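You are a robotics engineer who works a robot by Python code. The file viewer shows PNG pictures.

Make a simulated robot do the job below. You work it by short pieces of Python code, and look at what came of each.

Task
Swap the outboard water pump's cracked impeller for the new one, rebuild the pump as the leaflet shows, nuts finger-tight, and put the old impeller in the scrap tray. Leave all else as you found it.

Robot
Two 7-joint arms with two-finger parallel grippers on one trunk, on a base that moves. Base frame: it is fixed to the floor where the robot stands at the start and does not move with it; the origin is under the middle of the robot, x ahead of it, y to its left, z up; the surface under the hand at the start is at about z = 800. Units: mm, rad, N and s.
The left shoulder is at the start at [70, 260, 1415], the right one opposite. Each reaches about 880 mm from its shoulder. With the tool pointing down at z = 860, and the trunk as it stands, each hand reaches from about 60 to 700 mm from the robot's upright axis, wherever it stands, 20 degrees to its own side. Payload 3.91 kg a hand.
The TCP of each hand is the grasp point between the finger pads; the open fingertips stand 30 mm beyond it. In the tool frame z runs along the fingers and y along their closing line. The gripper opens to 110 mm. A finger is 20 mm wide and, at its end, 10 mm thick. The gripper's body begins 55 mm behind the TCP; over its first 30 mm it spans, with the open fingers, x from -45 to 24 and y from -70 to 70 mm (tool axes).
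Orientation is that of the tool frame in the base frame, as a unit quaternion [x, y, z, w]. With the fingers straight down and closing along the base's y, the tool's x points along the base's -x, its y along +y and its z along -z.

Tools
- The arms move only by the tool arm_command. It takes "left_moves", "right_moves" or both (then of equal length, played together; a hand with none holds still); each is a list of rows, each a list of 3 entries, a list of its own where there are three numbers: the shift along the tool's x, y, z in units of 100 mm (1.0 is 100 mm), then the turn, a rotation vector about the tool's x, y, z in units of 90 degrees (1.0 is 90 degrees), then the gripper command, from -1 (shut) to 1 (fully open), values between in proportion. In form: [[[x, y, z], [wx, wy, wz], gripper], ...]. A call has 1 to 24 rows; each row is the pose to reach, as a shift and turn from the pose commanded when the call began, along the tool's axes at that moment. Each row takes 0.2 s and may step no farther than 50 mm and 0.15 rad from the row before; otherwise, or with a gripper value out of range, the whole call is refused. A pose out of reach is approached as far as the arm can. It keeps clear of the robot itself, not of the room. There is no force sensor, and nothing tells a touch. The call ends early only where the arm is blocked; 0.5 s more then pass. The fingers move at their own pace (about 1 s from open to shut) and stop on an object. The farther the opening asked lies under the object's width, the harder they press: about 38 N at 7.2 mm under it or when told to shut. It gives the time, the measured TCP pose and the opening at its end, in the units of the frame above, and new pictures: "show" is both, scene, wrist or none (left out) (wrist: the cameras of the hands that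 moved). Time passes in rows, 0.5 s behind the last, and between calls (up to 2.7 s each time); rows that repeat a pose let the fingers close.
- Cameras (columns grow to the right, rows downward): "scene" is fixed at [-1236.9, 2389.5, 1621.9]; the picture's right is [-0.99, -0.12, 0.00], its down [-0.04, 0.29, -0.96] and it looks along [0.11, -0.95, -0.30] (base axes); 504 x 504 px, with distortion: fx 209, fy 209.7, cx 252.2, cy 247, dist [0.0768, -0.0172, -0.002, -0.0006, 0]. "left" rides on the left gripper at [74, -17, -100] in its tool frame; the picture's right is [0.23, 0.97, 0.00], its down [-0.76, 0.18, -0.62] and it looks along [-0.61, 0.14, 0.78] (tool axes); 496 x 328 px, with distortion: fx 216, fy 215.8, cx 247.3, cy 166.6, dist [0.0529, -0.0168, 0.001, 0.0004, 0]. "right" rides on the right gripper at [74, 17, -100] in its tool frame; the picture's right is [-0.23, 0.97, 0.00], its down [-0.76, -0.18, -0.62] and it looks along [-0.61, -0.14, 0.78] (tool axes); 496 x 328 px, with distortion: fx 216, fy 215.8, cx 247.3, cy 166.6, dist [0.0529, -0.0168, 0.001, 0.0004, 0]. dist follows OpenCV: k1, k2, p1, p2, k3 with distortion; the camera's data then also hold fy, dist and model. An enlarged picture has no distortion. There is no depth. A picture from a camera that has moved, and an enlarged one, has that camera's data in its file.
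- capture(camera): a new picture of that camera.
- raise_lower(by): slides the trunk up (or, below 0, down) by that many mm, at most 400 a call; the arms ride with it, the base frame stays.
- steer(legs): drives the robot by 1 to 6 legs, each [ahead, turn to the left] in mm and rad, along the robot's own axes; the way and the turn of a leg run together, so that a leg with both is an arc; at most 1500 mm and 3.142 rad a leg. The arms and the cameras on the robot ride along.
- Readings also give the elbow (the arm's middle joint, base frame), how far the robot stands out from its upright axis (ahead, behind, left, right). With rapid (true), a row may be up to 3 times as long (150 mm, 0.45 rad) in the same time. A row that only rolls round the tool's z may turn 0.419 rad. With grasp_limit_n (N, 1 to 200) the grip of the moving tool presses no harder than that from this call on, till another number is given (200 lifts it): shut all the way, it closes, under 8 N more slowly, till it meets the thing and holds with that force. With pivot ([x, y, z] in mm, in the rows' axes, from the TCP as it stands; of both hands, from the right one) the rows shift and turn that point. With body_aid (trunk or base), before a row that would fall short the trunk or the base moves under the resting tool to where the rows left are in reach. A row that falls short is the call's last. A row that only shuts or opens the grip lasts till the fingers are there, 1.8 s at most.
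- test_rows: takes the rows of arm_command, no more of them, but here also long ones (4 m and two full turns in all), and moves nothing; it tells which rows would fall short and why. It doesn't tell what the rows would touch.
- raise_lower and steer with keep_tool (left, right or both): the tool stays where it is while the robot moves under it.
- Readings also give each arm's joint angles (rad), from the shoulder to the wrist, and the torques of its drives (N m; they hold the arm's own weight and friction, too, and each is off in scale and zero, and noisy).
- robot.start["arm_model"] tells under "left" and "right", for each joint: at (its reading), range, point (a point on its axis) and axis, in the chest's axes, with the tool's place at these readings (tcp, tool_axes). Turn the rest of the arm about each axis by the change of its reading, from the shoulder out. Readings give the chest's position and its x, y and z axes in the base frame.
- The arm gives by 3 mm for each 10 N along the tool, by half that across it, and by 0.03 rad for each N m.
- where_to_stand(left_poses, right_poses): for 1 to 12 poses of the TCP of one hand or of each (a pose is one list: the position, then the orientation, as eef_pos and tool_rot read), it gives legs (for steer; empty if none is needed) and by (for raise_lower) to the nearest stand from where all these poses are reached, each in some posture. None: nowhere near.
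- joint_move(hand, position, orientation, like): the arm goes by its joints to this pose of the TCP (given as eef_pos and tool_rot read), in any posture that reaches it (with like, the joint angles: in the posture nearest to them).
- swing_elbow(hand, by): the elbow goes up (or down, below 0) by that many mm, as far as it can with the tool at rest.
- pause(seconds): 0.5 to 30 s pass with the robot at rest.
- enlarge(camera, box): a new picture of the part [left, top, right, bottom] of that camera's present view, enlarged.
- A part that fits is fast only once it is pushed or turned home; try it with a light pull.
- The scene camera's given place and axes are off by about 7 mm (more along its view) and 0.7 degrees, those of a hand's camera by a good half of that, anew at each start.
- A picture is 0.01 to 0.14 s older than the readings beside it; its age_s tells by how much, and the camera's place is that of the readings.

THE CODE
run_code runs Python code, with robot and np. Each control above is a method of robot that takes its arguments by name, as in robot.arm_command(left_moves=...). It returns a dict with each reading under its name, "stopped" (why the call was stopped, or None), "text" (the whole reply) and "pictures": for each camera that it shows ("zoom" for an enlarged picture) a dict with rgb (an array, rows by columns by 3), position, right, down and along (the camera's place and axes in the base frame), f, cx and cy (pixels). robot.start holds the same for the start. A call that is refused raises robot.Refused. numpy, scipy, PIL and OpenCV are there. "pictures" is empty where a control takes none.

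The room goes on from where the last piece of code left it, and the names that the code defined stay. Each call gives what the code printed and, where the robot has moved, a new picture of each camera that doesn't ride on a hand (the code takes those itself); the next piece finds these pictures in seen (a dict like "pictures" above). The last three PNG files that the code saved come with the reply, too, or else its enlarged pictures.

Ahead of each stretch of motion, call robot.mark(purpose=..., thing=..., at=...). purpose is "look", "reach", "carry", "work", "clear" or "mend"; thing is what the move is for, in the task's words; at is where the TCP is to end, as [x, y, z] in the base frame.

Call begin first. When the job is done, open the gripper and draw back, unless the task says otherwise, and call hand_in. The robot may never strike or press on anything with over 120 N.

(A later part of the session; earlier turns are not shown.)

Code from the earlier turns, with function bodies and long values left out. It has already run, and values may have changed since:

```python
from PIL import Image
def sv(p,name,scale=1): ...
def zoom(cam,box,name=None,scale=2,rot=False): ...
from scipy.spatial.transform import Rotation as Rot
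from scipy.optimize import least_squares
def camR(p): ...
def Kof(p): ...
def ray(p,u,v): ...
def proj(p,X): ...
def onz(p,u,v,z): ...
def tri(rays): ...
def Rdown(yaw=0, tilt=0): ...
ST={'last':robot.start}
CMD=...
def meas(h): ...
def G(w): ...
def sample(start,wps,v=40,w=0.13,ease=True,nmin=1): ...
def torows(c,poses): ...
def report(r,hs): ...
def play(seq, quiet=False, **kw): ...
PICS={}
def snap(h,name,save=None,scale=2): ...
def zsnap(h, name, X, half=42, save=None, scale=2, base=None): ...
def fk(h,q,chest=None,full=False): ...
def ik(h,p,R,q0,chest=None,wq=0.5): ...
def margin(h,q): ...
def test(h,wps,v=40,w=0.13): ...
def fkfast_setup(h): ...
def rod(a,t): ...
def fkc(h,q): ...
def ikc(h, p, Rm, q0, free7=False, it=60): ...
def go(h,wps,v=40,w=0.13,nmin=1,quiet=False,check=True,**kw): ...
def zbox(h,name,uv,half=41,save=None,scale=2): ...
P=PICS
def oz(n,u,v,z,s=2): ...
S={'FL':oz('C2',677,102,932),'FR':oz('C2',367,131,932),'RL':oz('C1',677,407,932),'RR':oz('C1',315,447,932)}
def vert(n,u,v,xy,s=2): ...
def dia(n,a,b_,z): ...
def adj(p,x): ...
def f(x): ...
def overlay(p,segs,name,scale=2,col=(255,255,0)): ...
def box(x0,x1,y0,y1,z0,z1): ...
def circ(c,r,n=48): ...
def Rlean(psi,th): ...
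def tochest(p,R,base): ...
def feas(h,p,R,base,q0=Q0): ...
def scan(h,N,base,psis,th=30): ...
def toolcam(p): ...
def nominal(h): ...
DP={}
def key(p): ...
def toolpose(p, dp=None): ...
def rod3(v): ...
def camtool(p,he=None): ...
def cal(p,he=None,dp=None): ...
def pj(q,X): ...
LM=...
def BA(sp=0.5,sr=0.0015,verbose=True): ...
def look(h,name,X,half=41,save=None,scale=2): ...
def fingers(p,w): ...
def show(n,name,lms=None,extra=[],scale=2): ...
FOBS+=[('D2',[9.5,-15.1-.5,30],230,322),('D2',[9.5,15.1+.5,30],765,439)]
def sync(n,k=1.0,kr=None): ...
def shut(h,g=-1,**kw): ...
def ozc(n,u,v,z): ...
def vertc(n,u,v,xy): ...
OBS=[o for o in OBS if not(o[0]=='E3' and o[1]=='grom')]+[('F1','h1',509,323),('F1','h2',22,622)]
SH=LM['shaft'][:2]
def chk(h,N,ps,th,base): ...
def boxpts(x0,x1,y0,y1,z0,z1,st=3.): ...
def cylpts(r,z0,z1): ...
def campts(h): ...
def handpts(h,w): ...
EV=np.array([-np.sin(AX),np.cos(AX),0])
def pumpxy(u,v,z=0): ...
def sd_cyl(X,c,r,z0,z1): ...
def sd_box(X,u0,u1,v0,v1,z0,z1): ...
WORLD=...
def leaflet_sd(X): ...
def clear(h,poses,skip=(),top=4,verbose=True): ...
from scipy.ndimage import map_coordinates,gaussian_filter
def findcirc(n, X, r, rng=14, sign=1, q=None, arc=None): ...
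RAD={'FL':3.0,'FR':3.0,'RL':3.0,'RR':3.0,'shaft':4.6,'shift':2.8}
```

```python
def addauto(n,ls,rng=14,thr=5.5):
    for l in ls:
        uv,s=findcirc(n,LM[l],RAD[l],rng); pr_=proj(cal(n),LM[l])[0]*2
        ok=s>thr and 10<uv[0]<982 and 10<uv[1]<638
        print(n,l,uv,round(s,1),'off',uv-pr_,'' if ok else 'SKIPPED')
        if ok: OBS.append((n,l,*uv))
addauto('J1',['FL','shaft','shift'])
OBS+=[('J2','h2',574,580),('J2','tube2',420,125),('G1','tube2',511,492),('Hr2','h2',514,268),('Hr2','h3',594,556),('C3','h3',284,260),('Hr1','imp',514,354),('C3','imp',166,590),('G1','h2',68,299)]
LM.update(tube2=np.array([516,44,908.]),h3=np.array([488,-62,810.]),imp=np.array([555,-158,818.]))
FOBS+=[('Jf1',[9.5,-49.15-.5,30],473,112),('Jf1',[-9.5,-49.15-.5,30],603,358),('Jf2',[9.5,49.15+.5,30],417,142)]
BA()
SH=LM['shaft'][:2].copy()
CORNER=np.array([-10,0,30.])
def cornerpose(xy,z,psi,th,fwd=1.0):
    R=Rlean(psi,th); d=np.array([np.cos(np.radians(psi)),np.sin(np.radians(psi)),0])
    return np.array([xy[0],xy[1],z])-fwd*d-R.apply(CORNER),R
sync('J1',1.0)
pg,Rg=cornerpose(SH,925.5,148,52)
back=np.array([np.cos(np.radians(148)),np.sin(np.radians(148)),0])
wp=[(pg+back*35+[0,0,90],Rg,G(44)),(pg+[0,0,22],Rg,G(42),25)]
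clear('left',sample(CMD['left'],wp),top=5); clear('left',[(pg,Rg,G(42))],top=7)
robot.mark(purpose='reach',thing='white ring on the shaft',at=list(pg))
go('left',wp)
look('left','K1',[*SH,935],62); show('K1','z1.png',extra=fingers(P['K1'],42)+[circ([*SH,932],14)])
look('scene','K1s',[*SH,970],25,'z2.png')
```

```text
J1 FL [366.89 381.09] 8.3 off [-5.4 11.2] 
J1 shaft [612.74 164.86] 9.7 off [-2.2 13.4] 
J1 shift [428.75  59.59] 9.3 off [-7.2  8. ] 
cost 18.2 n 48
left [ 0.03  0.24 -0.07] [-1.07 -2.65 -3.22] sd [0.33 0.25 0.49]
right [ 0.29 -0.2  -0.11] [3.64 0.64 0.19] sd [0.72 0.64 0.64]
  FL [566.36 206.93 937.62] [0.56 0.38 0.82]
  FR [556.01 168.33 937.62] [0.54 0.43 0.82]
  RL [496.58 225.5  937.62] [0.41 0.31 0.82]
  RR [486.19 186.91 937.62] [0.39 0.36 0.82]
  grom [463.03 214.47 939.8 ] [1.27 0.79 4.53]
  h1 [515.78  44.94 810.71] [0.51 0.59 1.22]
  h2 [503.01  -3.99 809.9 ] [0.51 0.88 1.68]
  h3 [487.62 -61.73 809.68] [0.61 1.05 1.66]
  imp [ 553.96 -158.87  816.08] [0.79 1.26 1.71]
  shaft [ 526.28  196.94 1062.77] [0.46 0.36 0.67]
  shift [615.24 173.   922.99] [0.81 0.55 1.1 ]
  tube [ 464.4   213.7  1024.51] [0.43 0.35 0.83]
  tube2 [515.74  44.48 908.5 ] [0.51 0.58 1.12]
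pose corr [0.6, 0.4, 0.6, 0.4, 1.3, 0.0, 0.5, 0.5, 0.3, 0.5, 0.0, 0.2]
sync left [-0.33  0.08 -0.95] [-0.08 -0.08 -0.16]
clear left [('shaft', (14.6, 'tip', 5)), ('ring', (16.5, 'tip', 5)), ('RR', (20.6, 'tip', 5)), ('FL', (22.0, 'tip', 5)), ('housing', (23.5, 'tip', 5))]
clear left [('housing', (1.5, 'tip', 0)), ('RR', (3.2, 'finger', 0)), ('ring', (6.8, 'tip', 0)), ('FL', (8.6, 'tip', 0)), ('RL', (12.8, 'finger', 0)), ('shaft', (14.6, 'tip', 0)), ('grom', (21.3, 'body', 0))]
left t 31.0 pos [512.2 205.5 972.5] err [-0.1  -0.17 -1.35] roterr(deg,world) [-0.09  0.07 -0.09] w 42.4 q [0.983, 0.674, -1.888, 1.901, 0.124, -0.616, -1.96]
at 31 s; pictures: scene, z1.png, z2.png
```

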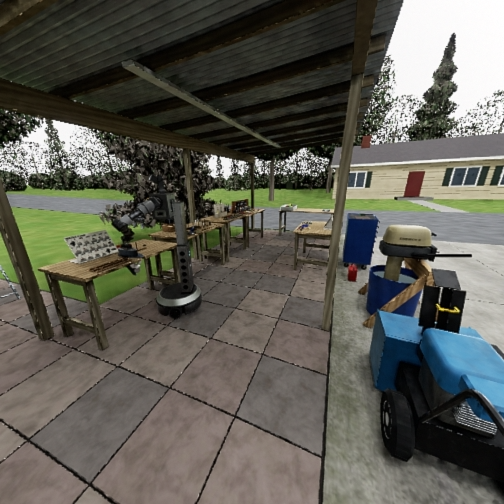

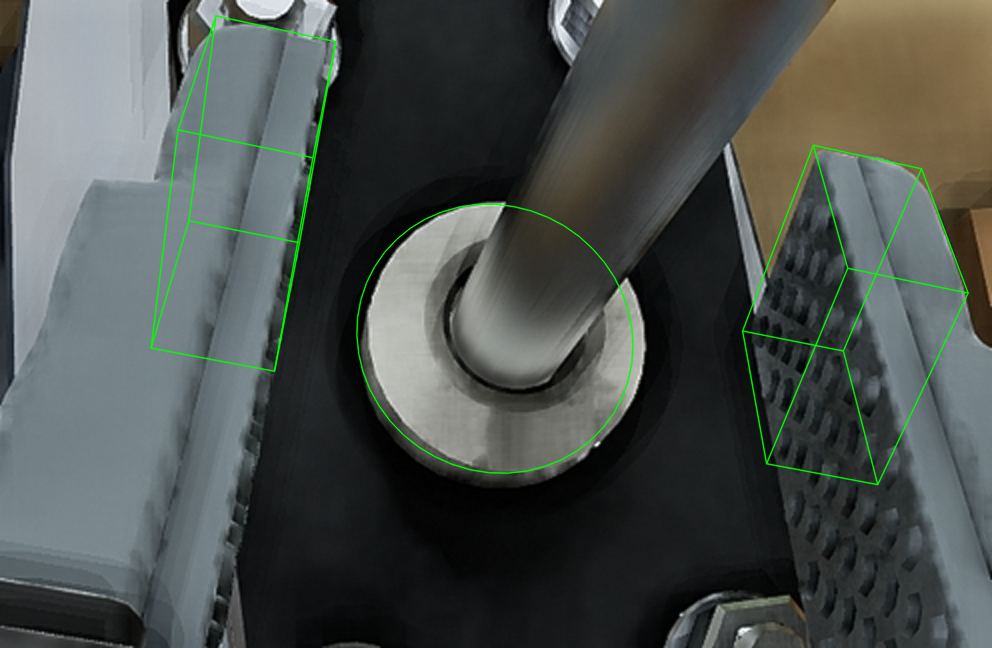

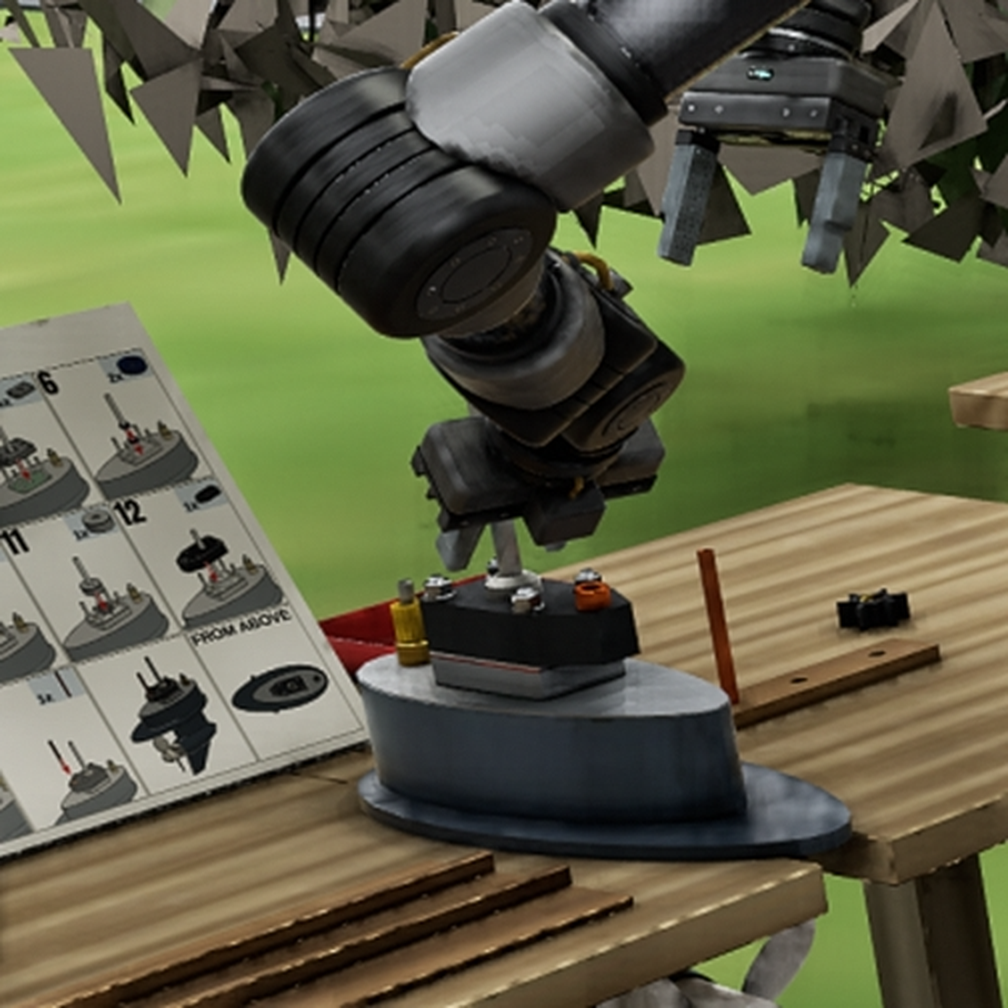

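```python
def visible(q,p,X,w):
    # inside the picture and not behind body, fingers or shaft
    if (X-q['position'])@q['along']<30: return False
    u,v=proj(q,X)[0]
    if not(8<u<488 and 8<v<320): return False
    t,Rm=toolpose(p); s=np.linspace(0.02,0.97,120)[:,None]; W_=q['position']+(X-q['position'])*s; T_=(W_-t)@Rm; ay=np.abs(T_[:,1])-w/2
    if ((T_[:,2]<-53)&(T_[:,0]<25.5)&(np.abs(T_[:,1])<70)).any(): return False
    if ((np.abs(T_[:,0])<12)&(ay>-2)&(((T_[:,2]<32)&(ay<12))|((T_[:,2]<6)&(ay<19)))).any(): return False
    if np.linalg.norm(X[:2]-SH)>8 and (sd_cyl(W_,SH,8,870,1064)<0).any(): return False
    return True
def loc(h,name,ls=('FL','FR','RL','RR','shaft','shift'),add=True,verbose=True):
    b0=snap(h,name); w=ST['last'][h+'_grip_width']; q=cal(b0); ob=[]
    for l in ls:
        if l in ST.get('hidden',()) or not visible(q,b0,LM[l],w): continue
        n=name+'_'+l; zbox(h,n,proj(q,LM[l])[0],41); d=np.linalg.norm(LM[l]-q['position'])
        uv,s=findcirc(n,LM[l],RAD[l],int(3.2*1280/d))
        if s>5.5: ob.append((n,l,*uv))
        elif verbose: print('  weak',l,round(s,1))
    def solve(ob):
        def f(x): return np.r_[np.concatenate([(pj(cal(n,None,x),LM[l])*2-[u,v])/2.5 for n,l,u,v in ob]+[[]]),x[:3]/0.002,x[3:]/0.7]
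        return least_squares(f,np.zeros(6),x_scale=[.01]*3+[3]*3,loss='soft_l1',f_scale=2)
    s=solve(ob)
    while len(ob)>2 and np.abs(s.fun[:2*len(ob)]).max()>3:
        i=int(np.abs(s.fun[:2*len(ob)]).argmax()//2); print('  drop',ob[i][1]); ob.pop(i); s=solve(ob)
    DP[key(b0)]=s.x
    if add: OBS.extend(ob)
    t,Rm=toolpose(b0)
    if verbose: print('loc',name,[o[1] for o in ob],'res',s.fun[:2*len(ob)]*2.5,'corr',s.x[3:],'vs cmd',t-CMD[h][0],np.degrees((Rot.from_matrix(Rm)*CMD[h][1].inv()).as_rotvec()))
    return t,Rm
loc('left','K')
rs=[]
for n in('Cz','D1','K1'):
    uv,s=findcirc(n,[*SH,932.5],14,10); print(n,uv,s,vertc(n,*uv,SH)); rs.append(ray(cal(n),*(uv/2)))
print('ring',tri(rs))
print('housing corner',tri([ray(cal(n),u/2,v/2) for n,u,v in(('C1',237,345),('D2',187,163),('E3',310,372),('E2',288,370))]))
print('corner FL',tri([ray(cal(n),u/2,v/2) for n,u,v in(('J1',303,384),('C2',744,80))]))
for n,l,uvt,uvf in(('C1','RL',(680,393),(677,366)),('D2','RL',(695,220),(688,191)),('D2','RR',(283,269),(287,238)),('J1','FL',(366,391),(367,412))): print(l,'nut top',vertc(n,*uvt,LM[l]),'flange',vertc(n,*uvf,LM[l]))
```

```text
weak RR 2.3
loc K ['FL', 'shift'] res [-1.62 -0.79  1.03  0.71] corr [ 0.56  0.78 -0.02] vs cmd [ 0.12  0.91 -1.55] [-0.06  0.04 -0.11]
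Cz [604.33 289.86] 9.121077462209291 (array([526.23, 196.85, 932.98]), np.float64(0.09458540231362898))
D1 [529.71 376.86] 8.188417085483536 (array([526.28, 196.96, 932.94]), np.float64(0.017417038331376995))
K1 [508.19 334.63] 7.763748005531068 (array([526.25, 196.92, 933.25]), np.float64(0.03227669990878583))
ring (array([526.29, 196.88, 932.94]), [0.045008896783164276, 0.07755526388955084, 0.05383360889192354])
housing corner (array([475.15, 181.47, 928.35]), [0.27846028719471705, 0.33134733487393336, 0.3100525509278657, 0.3888375532740077])
corner FL (array([575.17, 213.76, 923.63]), [0.04991082622806677, 0.04991082622802068])
RL nut top (array([496.68, 225.79, 933.35]), np.float64(0.3042594122402496)) flange (array([496.6 , 225.58, 925.08]), np.float64(0.08123310499538552))
RL nut top (array([496.6 , 225.73, 933.24]), np.float64(0.22441730434361593)) flange (array([496.59, 225.64, 926.1 ]), np.float64(0.14170551710566306))
RR nut top (array([486.16, 186.87, 933.8 ]), np.float64(0.05357446505346782)) flange (array([486.21, 186.95, 926.39]), np.float64(0.04307503476947272))
FL nut top (array([566.48, 207.26, 933.63]), np.float64(0.3491024515413032)) flange (array([566.56, 207.51, 925.63]), np.float64(0.6131724562460008))
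at 31 s; pictures: 125_zoom.png, 126_zoom.png, 127_zoom.png
```

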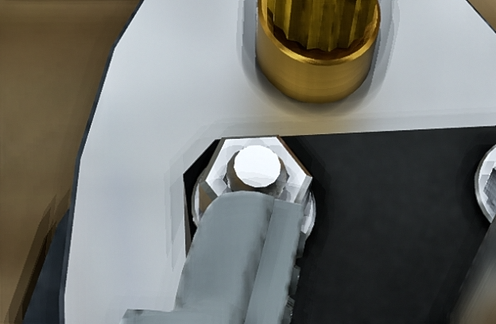

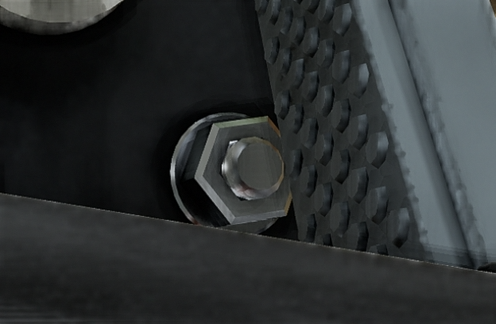

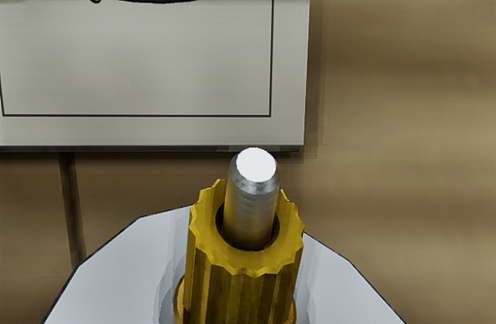

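```python
RAD['ring']=14; LM['ring']=np.array([526.28,196.92,932.97])
sync('K',1.0)
pg,Rg=cornerpose(SH,925.7,148,52)
go('left',[(pg,Rg,G(38))],v=10)
play({'left':[(pg,Rg,G(20))]*3})
loc('left','K2',ls=('FL','FR','shift','ring'))
look('left','K2z',[*SH,933],50,'z1.png')
RING_GRIP=(pg.copy(),Rg)
robot.mark(purpose='work',thing='white ring on the shaft',at=list(pg+[0,0,150]))
go('left',[(pg+[0,0,16],Rg,G(20))],v=5)
look('left','K3',[*SH,949],50,'z2.png')
```

```text
sync left [ 0.12  0.91 -1.55] [-0.06  0.04 -0.11]
left t 32.1 pos [513.3 205.  954.4] err [ 1.   -0.67  2.35] roterr(deg,world) [-0.24  0.11 -0.04] w 38.1 q [0.946, 0.653, -1.892, 1.847, 0.161, -0.59, -1.984]
left t 33.3 pos [513.7 204.9 954.4] err [ 1.4  -0.77  2.35] roterr(deg,world) [-0.24  0.11 -0.04] w 26.2 q [0.946, 0.651, -1.892, 1.847, 0.159, -0.588, -1.984]
  weak ring 3.0
loc K2 ['FL', 'shift'] res [-0.9  -0.93  0.6   1.56] corr [-0.16  0.56 -0.69] vs cmd [ 0.41 -0.19  1.75] [-0.15  0.1  -0.05]
left t 34.6 pos [512.7 204.5 970.2] err [ 0.4  -1.17  2.15] roterr(deg,world) [-0.09  0.07  0.16] w 26.2 q [0.97, 0.667, -1.88, 1.892, 0.126, -0.618, -1.963]
at 35 s; pictures: scene, z1.png, z2.png
```

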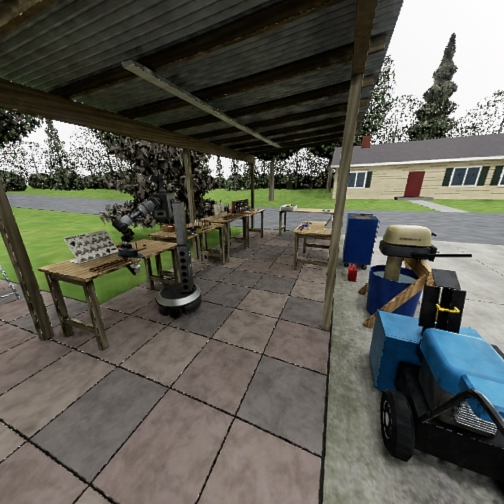

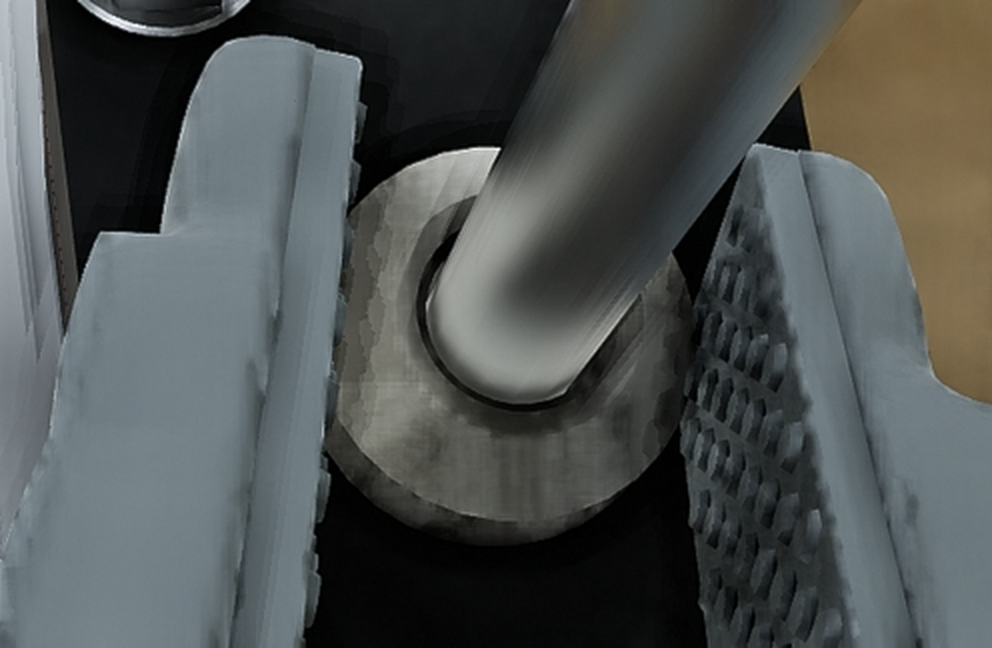

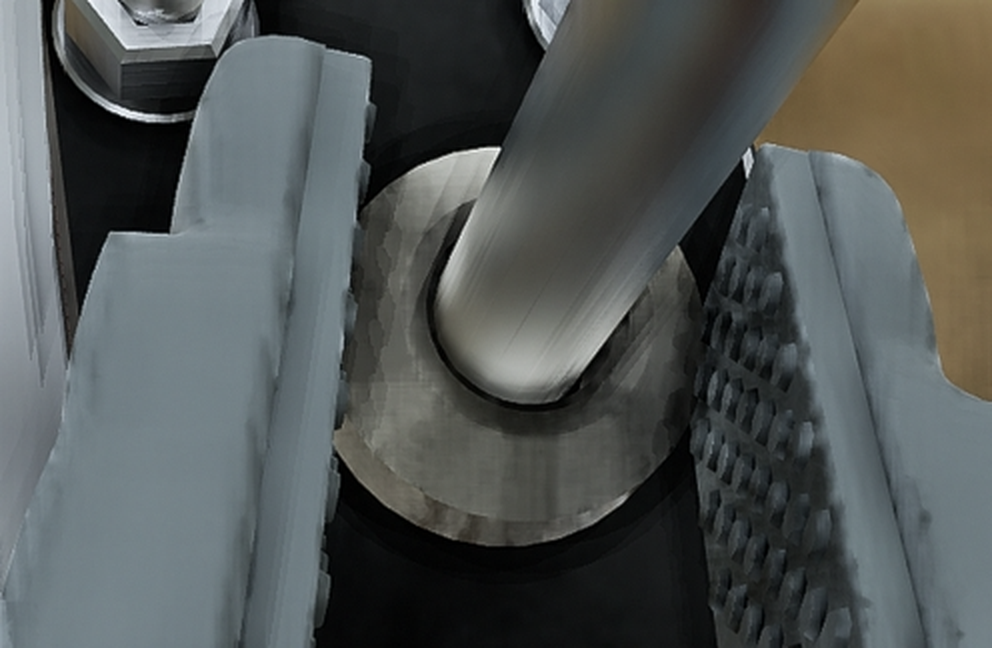

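```python
WORLD['shaft']=('c',SH,6.2,870,1063); del WORLD['ring']
WORLD['rails']=('b',-145,-40,110,520,800,816)
ST['hidden']=('ring',); ST['held_left']=26
RING_AT=pumpxy(15,185,800)
dz=pg-[*SH,924]
pp=RING_AT+dz
g=G(20)
wp=[(pg+[0,0,120],Rg,g,22),(pg+[0,0,156],Rg,g,18),(pg+EV*45+[0,0,158],Rg,g),(pp+[0,0,190]-EV*35,Rg,g),(pp+[0,0,50],Rg,g),(pp+[0,0,6],Rg,g,20)]
clear('left',sample(CMD['left'],wp),top=5)
robot.mark(purpose='carry',thing='white ring',at=list(pp))
go('left',wp)
look('left','L1',RING_AT+[0,0,12],50,'z1.png')
look('scene','L1s',RING_AT+[0,0,30],25,'z2.png')
```

```text
clear left [('shaft', (6.8, 'tip', 0)), ('table', (7.7, 'tip', 18)), ('rails', (16.5, 'body', 18)), ('RR', (25.0, 'tip', 0)), ('FL', (25.5, 'tip', 0))]
left t 38.8 pos [575.2 379.  834.5] err [ 0.53 -1.49  0.45] roterr(deg,world) [-0.12  0.13  0.29] w 26.2 q [0.838, 0.616, -1.871, 1.056, 0.197, 0.136, -1.922]
at 39 s; pictures: scene, z1.png, z2.png
```

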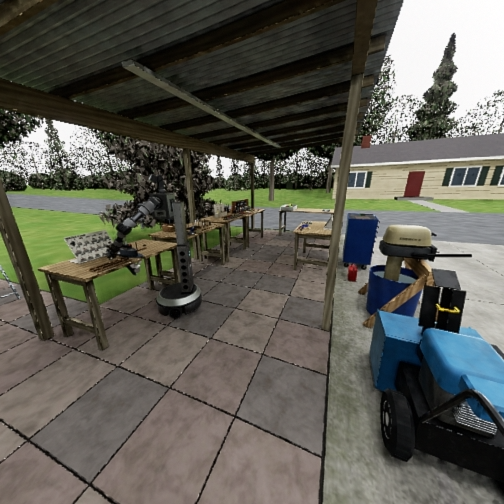

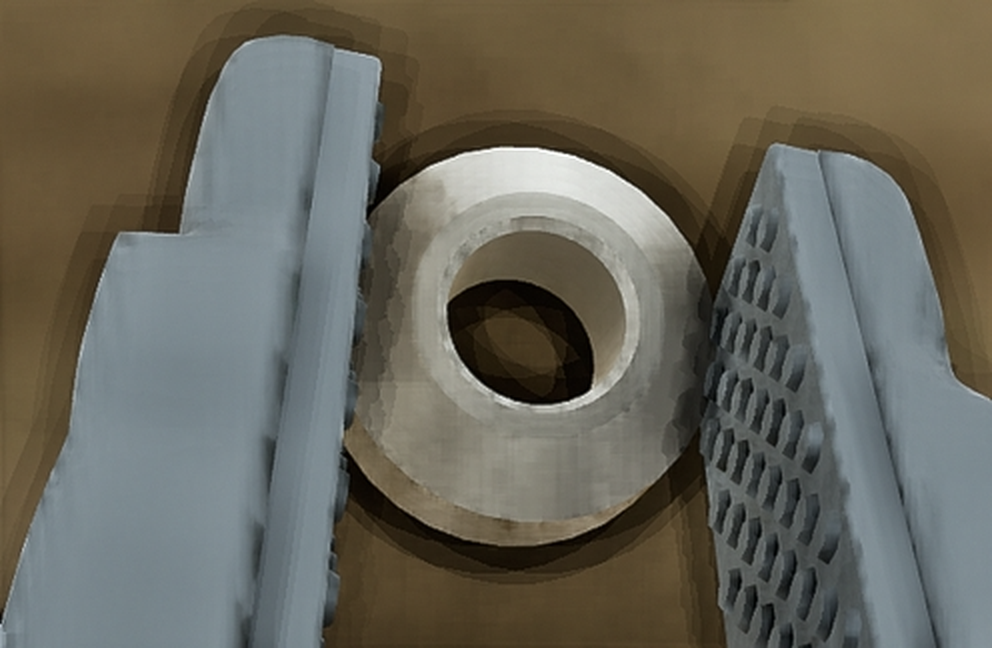

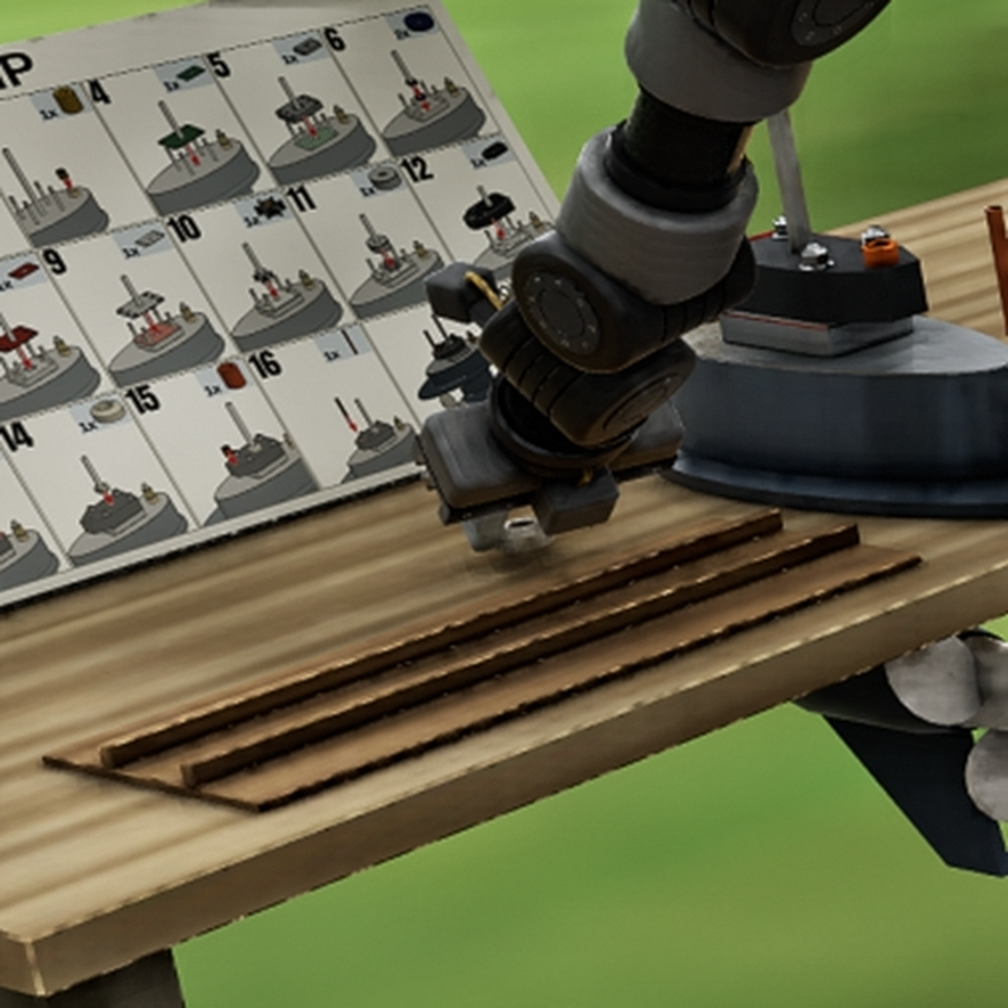

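```python
def hexpts(c,z,a,r=7.5):
    t=np.radians(a+60*np.arange(7)); return np.c_[c[0]+r*np.cos(t),c[1]+r*np.sin(t),np.full(7,z)]
def hexscore(g,q,c,z,a,r=7.5):
    V=proj(q,hexpts(c,z,a,r)); s=np.linspace(.12,.88,12)[None,:,None]; E=V[1:]-V[:-1]; Pn=V[:-1,None]+E[:,None]*s-0.25
    N=np.c_[E[:,1],-E[:,0]]/np.linalg.norm(E,axis=1)[:,None]; a_=Pn-N[:,None]*1.2;b_=Pn+N[:,None]*1.2
    d=map_coordinates(g,[a_[...,1],a_[...,0]],order=1,mode='nearest')-map_coordinates(g,[b_[...,1],b_[...,0]],order=1,mode='nearest')
    return np.sqrt(np.abs(d.mean(1))).mean()
from scipy.optimize import minimize
def fithex(n,c,z,a=None,span=1.5,r=7.5):
    q=cal(n); g=gaussian_filter(PICS[n]['rgb'].astype(float).mean(2),0.8); best=[]
    for aa in (np.arange(0,60,4.) if a is None else [a-4,a,a+4]):
        for dx in np.arange(-span,span+.01,.3):
            for dy in np.arange(-span,span+.01,.3): best.append((hexscore(g,q,[c[0]+dx,c[1]+dy],z,aa,r),aa,dx,dy))
    best.sort(reverse=True); out=[]
    for b0 in best[:4]:
        s=minimize(lambda x:-hexscore(g,q,[c[0]+x[1],c[1]+x[2]],z,x[0]*10,r),[b0[1]/10,b0[2],b0[3]],method='Nelder-Mead',options=dict(xatol=.01,fatol=.005,initial_simplex=np.array([b0[1]/10,b0[2],b0[3]])+np.r_[np.zeros((1,3)),np.eye(3)*.15]))
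        out.append((-s.fun,s.x[0]*10%60,np.array([c[0]+s.x[1],c[1]+s.x[2],z])))
    return max(out,key=lambda o:o[0])
HEX={}
for l,n in(('RL','D2'),('RR','D2'),('FL','J1'),('FL','C2'),('FR','D1'),('FR','C2')):
    o=fithex(n,LM[l],933.5,span=.6); print(l,n,o,o[2]-LM[l]); HEX[l]=o[1]
BETA={k:np.degrees(np.arctan2(*(LM[k][:2]-SH)[::-1])) for k in S}; print(BETA)
TH=28
def nutpose(N,zc,psi,th=None): return cornerpose(N,zc,psi,TH if th is None else th,fwd=-2.3)
ST['held_left']=0
for k in S: WORLD[k]=('c',LM[k][:2],8.5,923,937.6)
for ph in(0,30,60,80,100,-60,-80,-100):
    print(ph,end=' '); clear('left',[(*nutpose(LM['RL'],927,BETA['RL']+ph),G(22))],skip=('RL','housing'),top=3)
for ph in(-60,60,100):
    print('right',ph,end=' '); clear('right',[(*nutpose(LM['FR'],927,BETA['FR']+ph),G(22))],skip=('FR','housing'),top=3)
```

```text
RL D2 (np.float64(8.558956822660813), np.float64(13.403158995472694), array([496.55, 225.94, 933.5 ])) [-0.03  0.44 -4.12]
RR D2 (np.float64(8.525173157087119), np.float64(16.33574556458955), array([485.96, 186.61, 933.5 ])) [-0.23 -0.31 -4.12]
FL J1 (np.float64(7.5603362426519825), np.float64(12.72961863018351), array([566.36, 207.41, 933.5 ])) [ 0.    0.48 -4.12]
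FL C2 (np.float64(7.910961420987248), np.float64(9.934283958577106), array([566.41, 207.29, 933.5 ])) [ 0.05  0.37 -4.12]
FR D1 (np.float64(7.333540188288564), np.float64(7.591185257180957), array([555.75, 167.88, 933.5 ])) [-0.26 -0.44 -4.12]
FR C2 (np.float64(6.317083454955232), np.float64(22.375740350655803), array([555.55, 167.19, 933.5 ])) [-0.46 -1.14 -4.12]
{'FL': np.float64(13.9913439236108), 'FR': np.float64(-43.899472905459724), 'RL': np.float64(136.11442539331023), 'RR': np.float64(-165.96105309725547)}
0 clear left [('grom', (2.8, 'tip', 0)), ('RR', (6.0, 'tip', 0)), ('shaft', (15.1, 'cam', 0))]
30 clear left [('grom', (9.8, 'tip', 0)), ('RR', (10.5, 'tip', 0)), ('shaft', (14.1, 'tip', 0))]
60 clear left [('RR', (9.3, 'tip', 0)), ('shaft', (9.4, 'tip', 0)), ('grom', (16.2, 'finger', 0))]
80 clear left [('shaft', (5.8, 'finger', 0)), ('RR', (13.4, 'tip', 0)), ('grom', (14.0, 'tip', 0))]
100 clear left [('shaft', (-1.1, 'body', 0)), ('grom', (9.4, 'tip', 0)), ('RR', (18.3, 'finger', 0))]
-60 clear left [('grom', (-0.8, 'tip', 0)), ('shaft', (9.4, 'tip', 0)), ('RR', (18.1, 'tip', 0))]
-80 clear left [('grom', (3.5, 'tip', 0)), ('shaft', (5.8, 'finger', 0)), ('RR', (14.0, 'tip', 0))]
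-100 clear left [('shaft', (-1.1, 'body', 0)), ('RR', (7.8, 'tip', 0)), ('grom', (8.7, 'tip', 0))]
right -60 clear right [('shaft', (9.5, 'tip', 0)), ('FL', (18.1, 'tip', 0)), ('shift', (28.8, 'tip', 0))]
right 60 clear right [('FL', (9.3, 'tip', 0)), ('shaft', (9.5, 'tip', 0)), ('RR', (40.8, 'tip', 0))]
right 100 clear right [('shaft', (-1.1, 'body', 0)), ('FL', (18.3, 'finger', 0)), ('shift', (32.0, 'finger', 0))]
at 39 s; pictures: none, as the robot has not moved
```

```python
def nutpose(N,zc,psi,th=None): return cornerpose(N,zc,psi,TH if th is None else th,fwd=-2.8)
c=CMD['left']; p=c[0]+[0,0,-4.6]; RING_PICK=(p.copy(),c[1])
play({'left':[(c[0]+[0,0,-3],c[1],G(20)),(p,c[1],G(20)),(p,c[1],G(20)),(p,c[1],G(38))]})
look('left','L2',RING_AT+[0,0,9],50,'z1.png')
WORLD['ring']=('c',RING_AT[:2],14,800,811)
ph,Rh_=nutpose(LM['RL'],939,74)
wp=[(p+[0,0,30],c[1],G(38),25),(p+[-15,-15,130],Rlean(120,42),G(28)),(ph+[0,25,22],Rlean(84,30),G(21)),(ph,Rh_,G(20),20)]
clear('left',sample(CMD['left'],wp),top=5)
robot.mark(purpose='reach',thing='rear left nut',at=list(ph-[0,0,12]))
go('left',wp)
loc('left','M')
look('left','M1',[*LM['RL'][:2],933],41); show('M1','z2.png',extra=fingers(P['M1'],20)+[hexpts(LM['RL'],933.5,14)])
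```

```text
left t 39.9 pos [574.4 379.5 831.3] err [-0.27 -0.99  1.85] roterr(deg,world) [-0.02  0.1   0.34] w 38.3 q [0.831, 0.606, -1.868, 1.035, 0.201, 0.147, -1.92]
clear left [('RL', (2.3, 'tip', 12)), ('ring', (6.8, 'tip', 0)), ('grom', (8.6, 'tip', 12)), ('shaft', (10.8, 'tip', 12)), ('housing', (15.0, 'tip', 12))]
left t 43.3 pos [499.1 231.6 971.7] err [ 0.3  -1.65  1.52] roterr(deg,world) [ 0.   -0.03  0.1 ] w 20.3 q [1.485, 0.386, -2.225, 1.539, -0.576, 0.323, -2.436]
  weak RL 1.8
loc M ['FL', 'RR', 'shift'] res [-2.58  0.24  0.47 -0.41  1.2  -0.27] corr [ 1.18 -0.85  0.27] vs cmd [ 1.13 -2.43  1.59] [0.07 0.08 0.03]
M1 RL 516 340
at 43 s; pictures: scene, z1.png, z2.png
```

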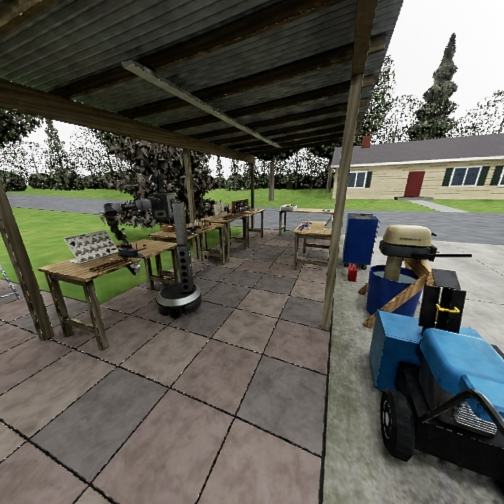

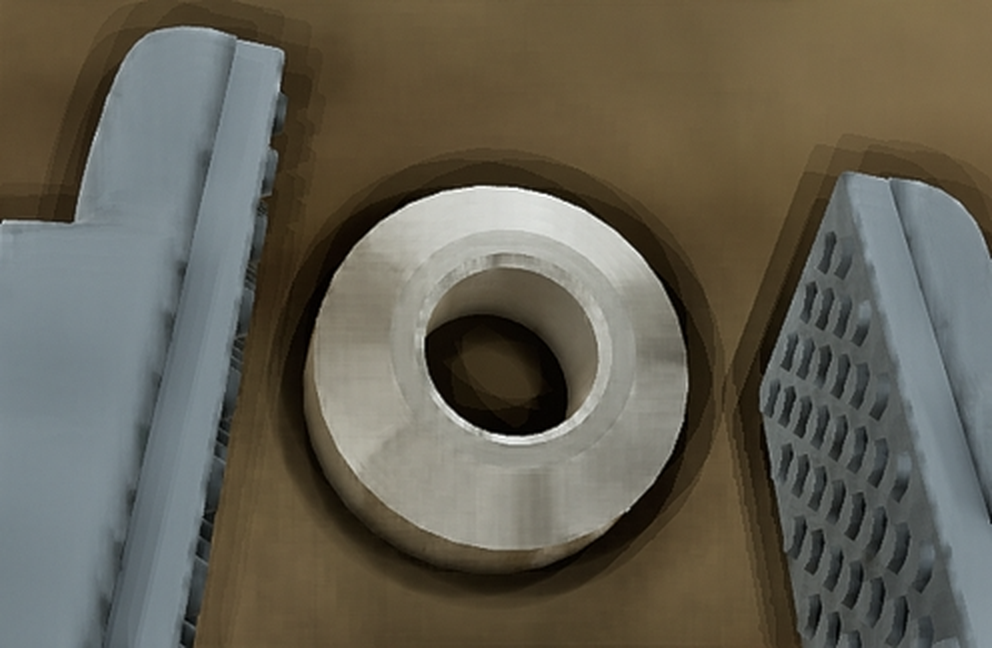

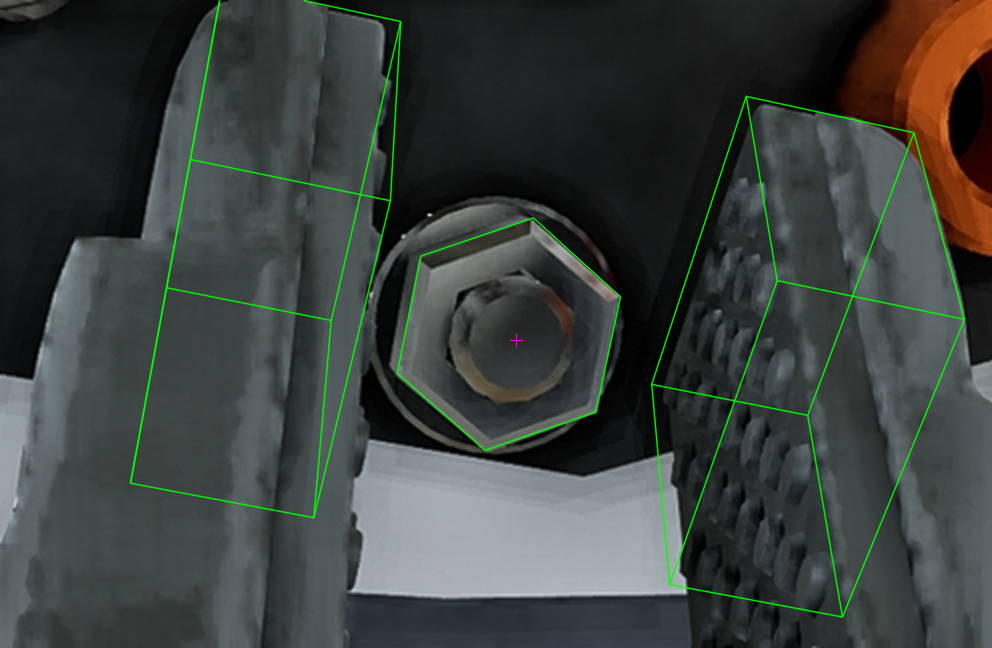

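```python
CMD['left'][0]=CMD['left'][0]+[0.7,-1.7,1.55]
def arc(N,z0,z1,p0,p1,g,step=8.3,th=None):
    n=int(np.ceil(abs(p1-p0)/step)); return [(*nutpose(N,z0+(z1-z0)*i/n,p0+(p1-p0)*i/n,th),g) for i in range(1,n+1)]
def testseq(h,s):
    s2=s if len(s)<=24 else [s[int(round(i))] for i in np.linspace(len(s)/24-1,len(s)-1,24)]
    return robot.test_rows(**{h+'_moves':torows(CMD[h],s2)})['text']
N=LM['RL']
p0,R0_=nutpose(N,927,74)
go('left',[(p0,R0_,G(20))],v=6)
t,Rm=loc('left','M2',add=False)
print('corner',t+Rm@CORNER,'nut in tool',Rm.T@([*N[:2],930]-t))
s=arc(N,927,927.4,74,194,-1); print(testseq('left',s))
look('left','M2z',[*N[:2],933],41,'z1.png')
```

```text
left t 44.4 pos [498.1 232.9 958.4] err [-0.7  -0.35  0.22] roterr(deg,world) [ 0.   -0.03  0.1 ] w 20.3 q [1.459, 0.38, -2.234, 1.51, -0.564, 0.323, -2.456]
loc M2 ['FL', 'RL', 'RR', 'shift'] res [-2.71 -0.09  0.1  -1.38  0.7   0.43  0.95  0.46] corr [ 1.26 -0.92  0.09] vs cmd [ 0.08 -0.28  0.03] [0.19 0.11 0.06]
corner [497.38 228.02 927.02] nut in tool [-6.27  0.08 28.6 ]
every row is in reach
at 44 s; pictures: scene, z1.png
```

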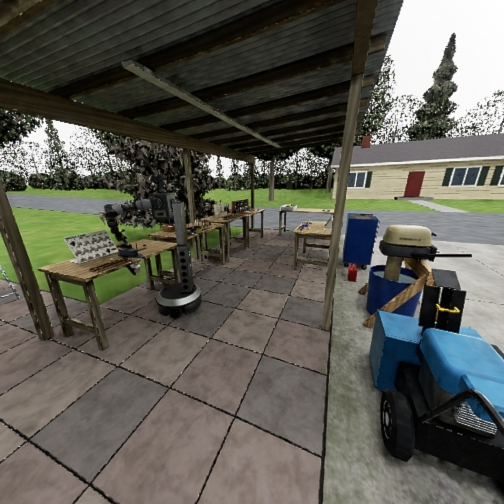

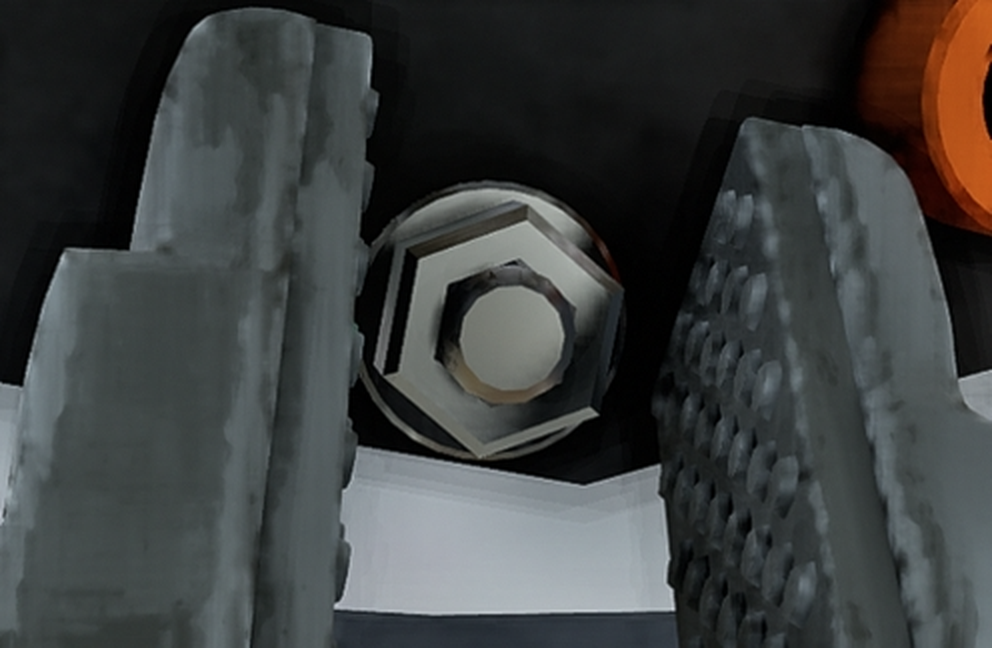

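```python
robot.mark(purpose='work',thing='rear left nut',at=list(nutpose(N,927.4,194)[0]))
shut('left')
look('left','N0',[*N[:2],933],41,'z1.png')
play({'left':arc(N,927,927.2,74,134,-1)}); print(ST['last']['left_joint torques'])
look('left','N1',[*N[:2],933],41,'z2.png')
look('scene','N1s',[*N[:2],935],14,'z3.png')
```

```text
left t 45.0 pos [498.8 233.5 958.8] err [0.   0.25 0.62] roterr(deg,world) [0.16 0.13 0.12] w 14.0 q [1.461, 0.38, -2.234, 1.51, -0.564, 0.323, -2.456]
left t 47.0 pos [489.2 231.6 959.5] err [-1.78  0.3   1.12] roterr(deg,world) [ 0.31 -0.05 -0.04] w 13.8 q [1.295, 0.574, -2.021, 1.866, -0.518, -0.449, -1.573]
[17.07, -1.8, 7.13, 2.41, 1.11, 0.02, 0.05]
at 47 s; pictures: scene, z1.png, z2.png, z3.png
```

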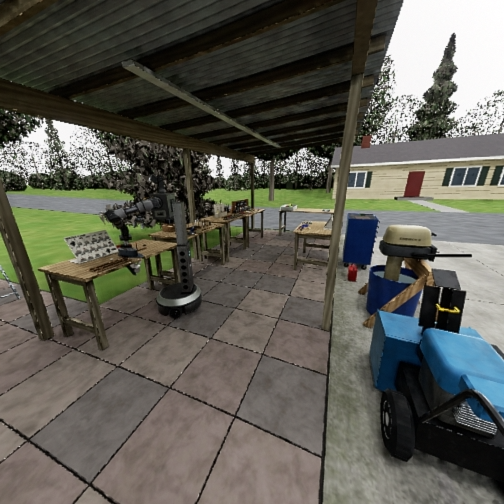

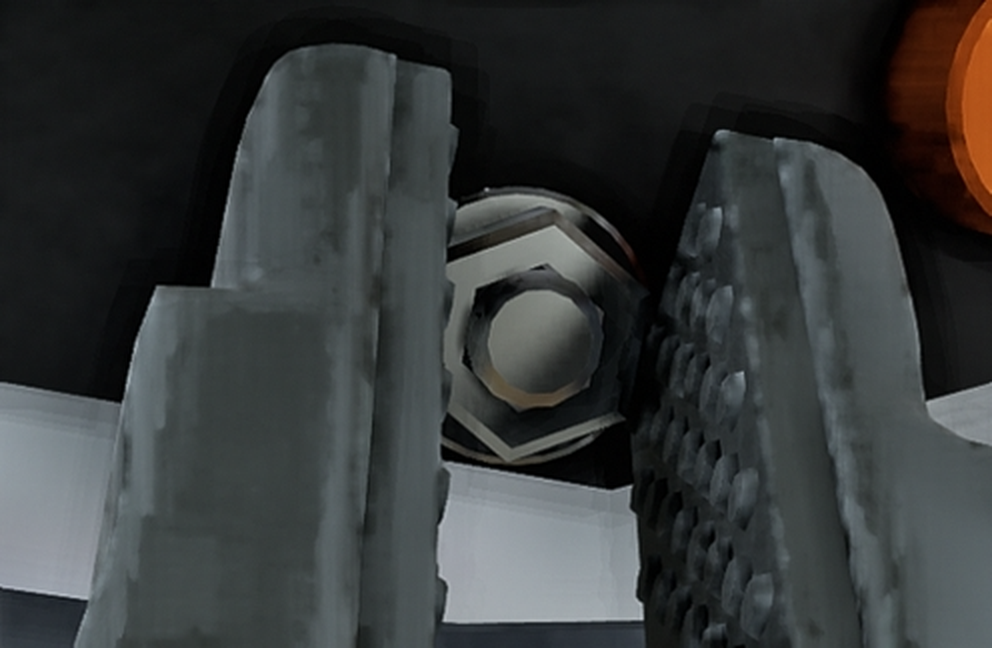

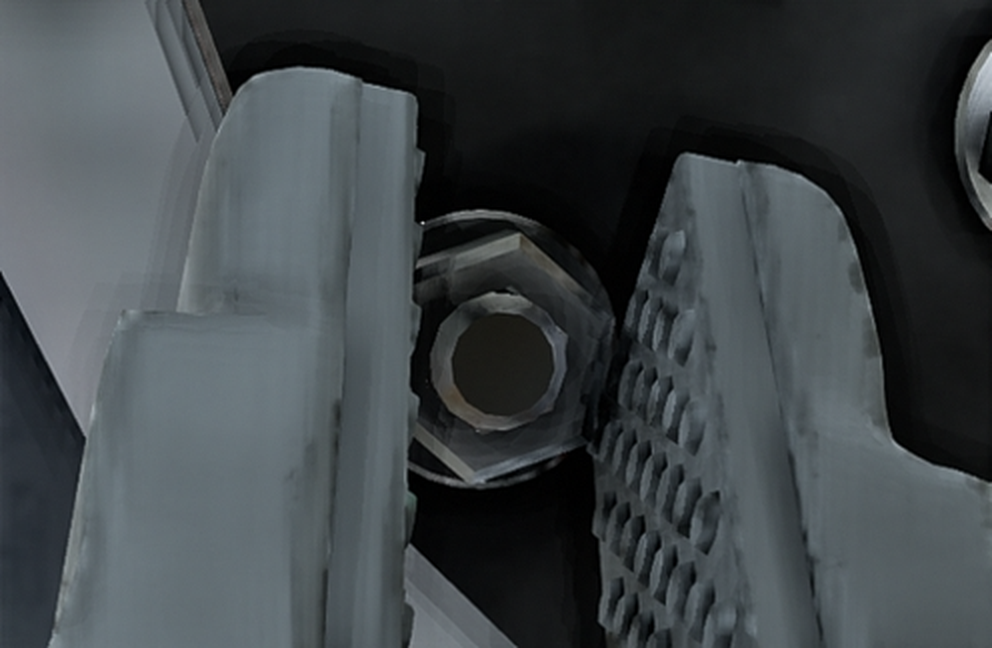

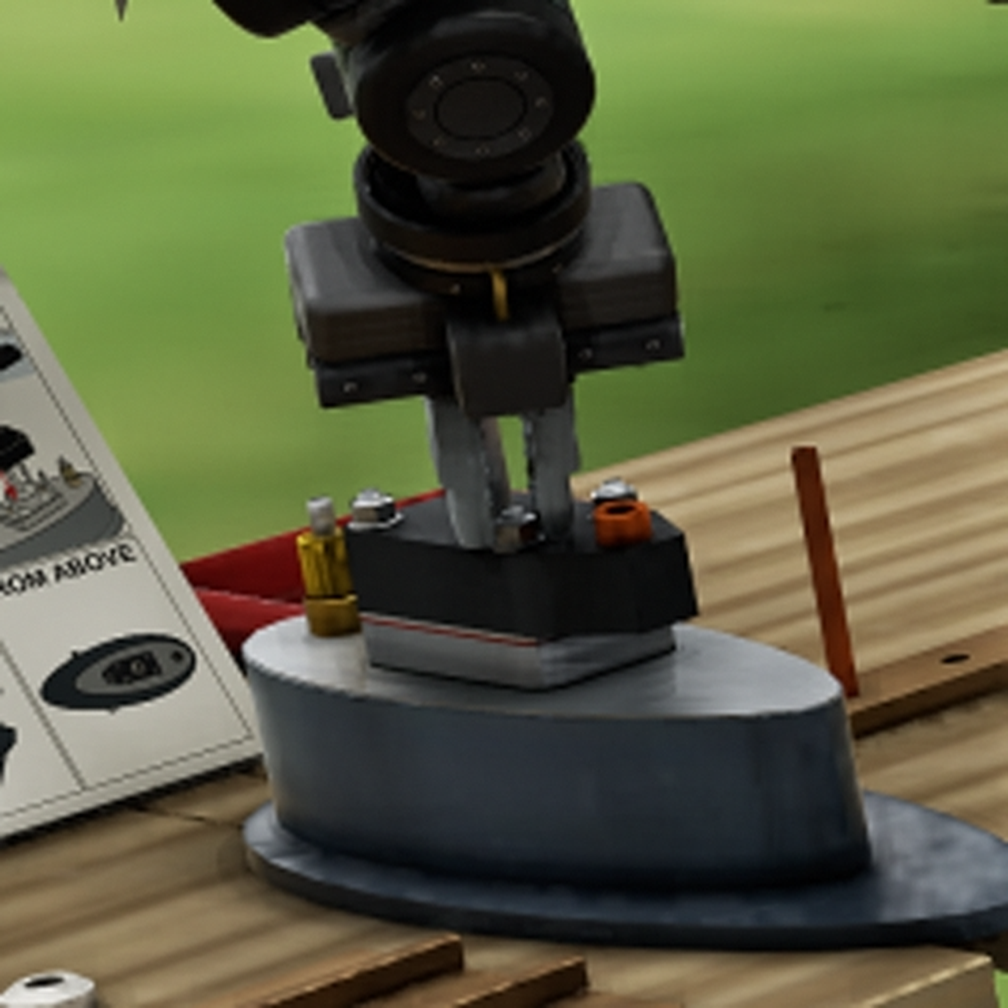

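```python
play({'left':arc(N,927.2,927.3,134,164,-1)}); print(ST['last']['left_joint torques'])
look('left','N2',[*N[:2],933],41,'z1.png'); print(fithex('N2',N,933.8))
play({'left':arc(N,927.3,927.4,164,194,-1)}); print(ST['last']['left_joint torques'])
look('left','N3',[*N[:2],933],41,'z2.png')
look('scene','N3s',[*N[:2],935],14,'z3.png')
```

```text
left t 48.2 pos [488.4 227.8 960.4] err [-0.44  0.08  1.92] roterr(deg,world) [ 0.2  -0.07 -0.06] w 13.8 q [1.237, 0.492, -1.958, 1.927, -0.714, -0.805, -0.941]
[17.12, -1.37, 7.35, 2.32, 0.96, -0.42, 0.02]
(np.float64(5.104952962893846), np.float64(42.94360953688415), array([495.4 , 225.03, 933.8 ]))
left t 49.3 pos [487.6 223.7 959.8] err [-1.16  0.15  1.22] roterr(deg,world) [-0.09  0.34  0.44] w 13.8 q [1.22, 0.279, -1.901, 1.857, -1.269, -0.925, 0.037]
[16.75, -2.22, 5.9, 2.55, 0.1, -0.05, 0.03]
at 49 s; pictures: scene, z1.png, z2.png, z3.png
```

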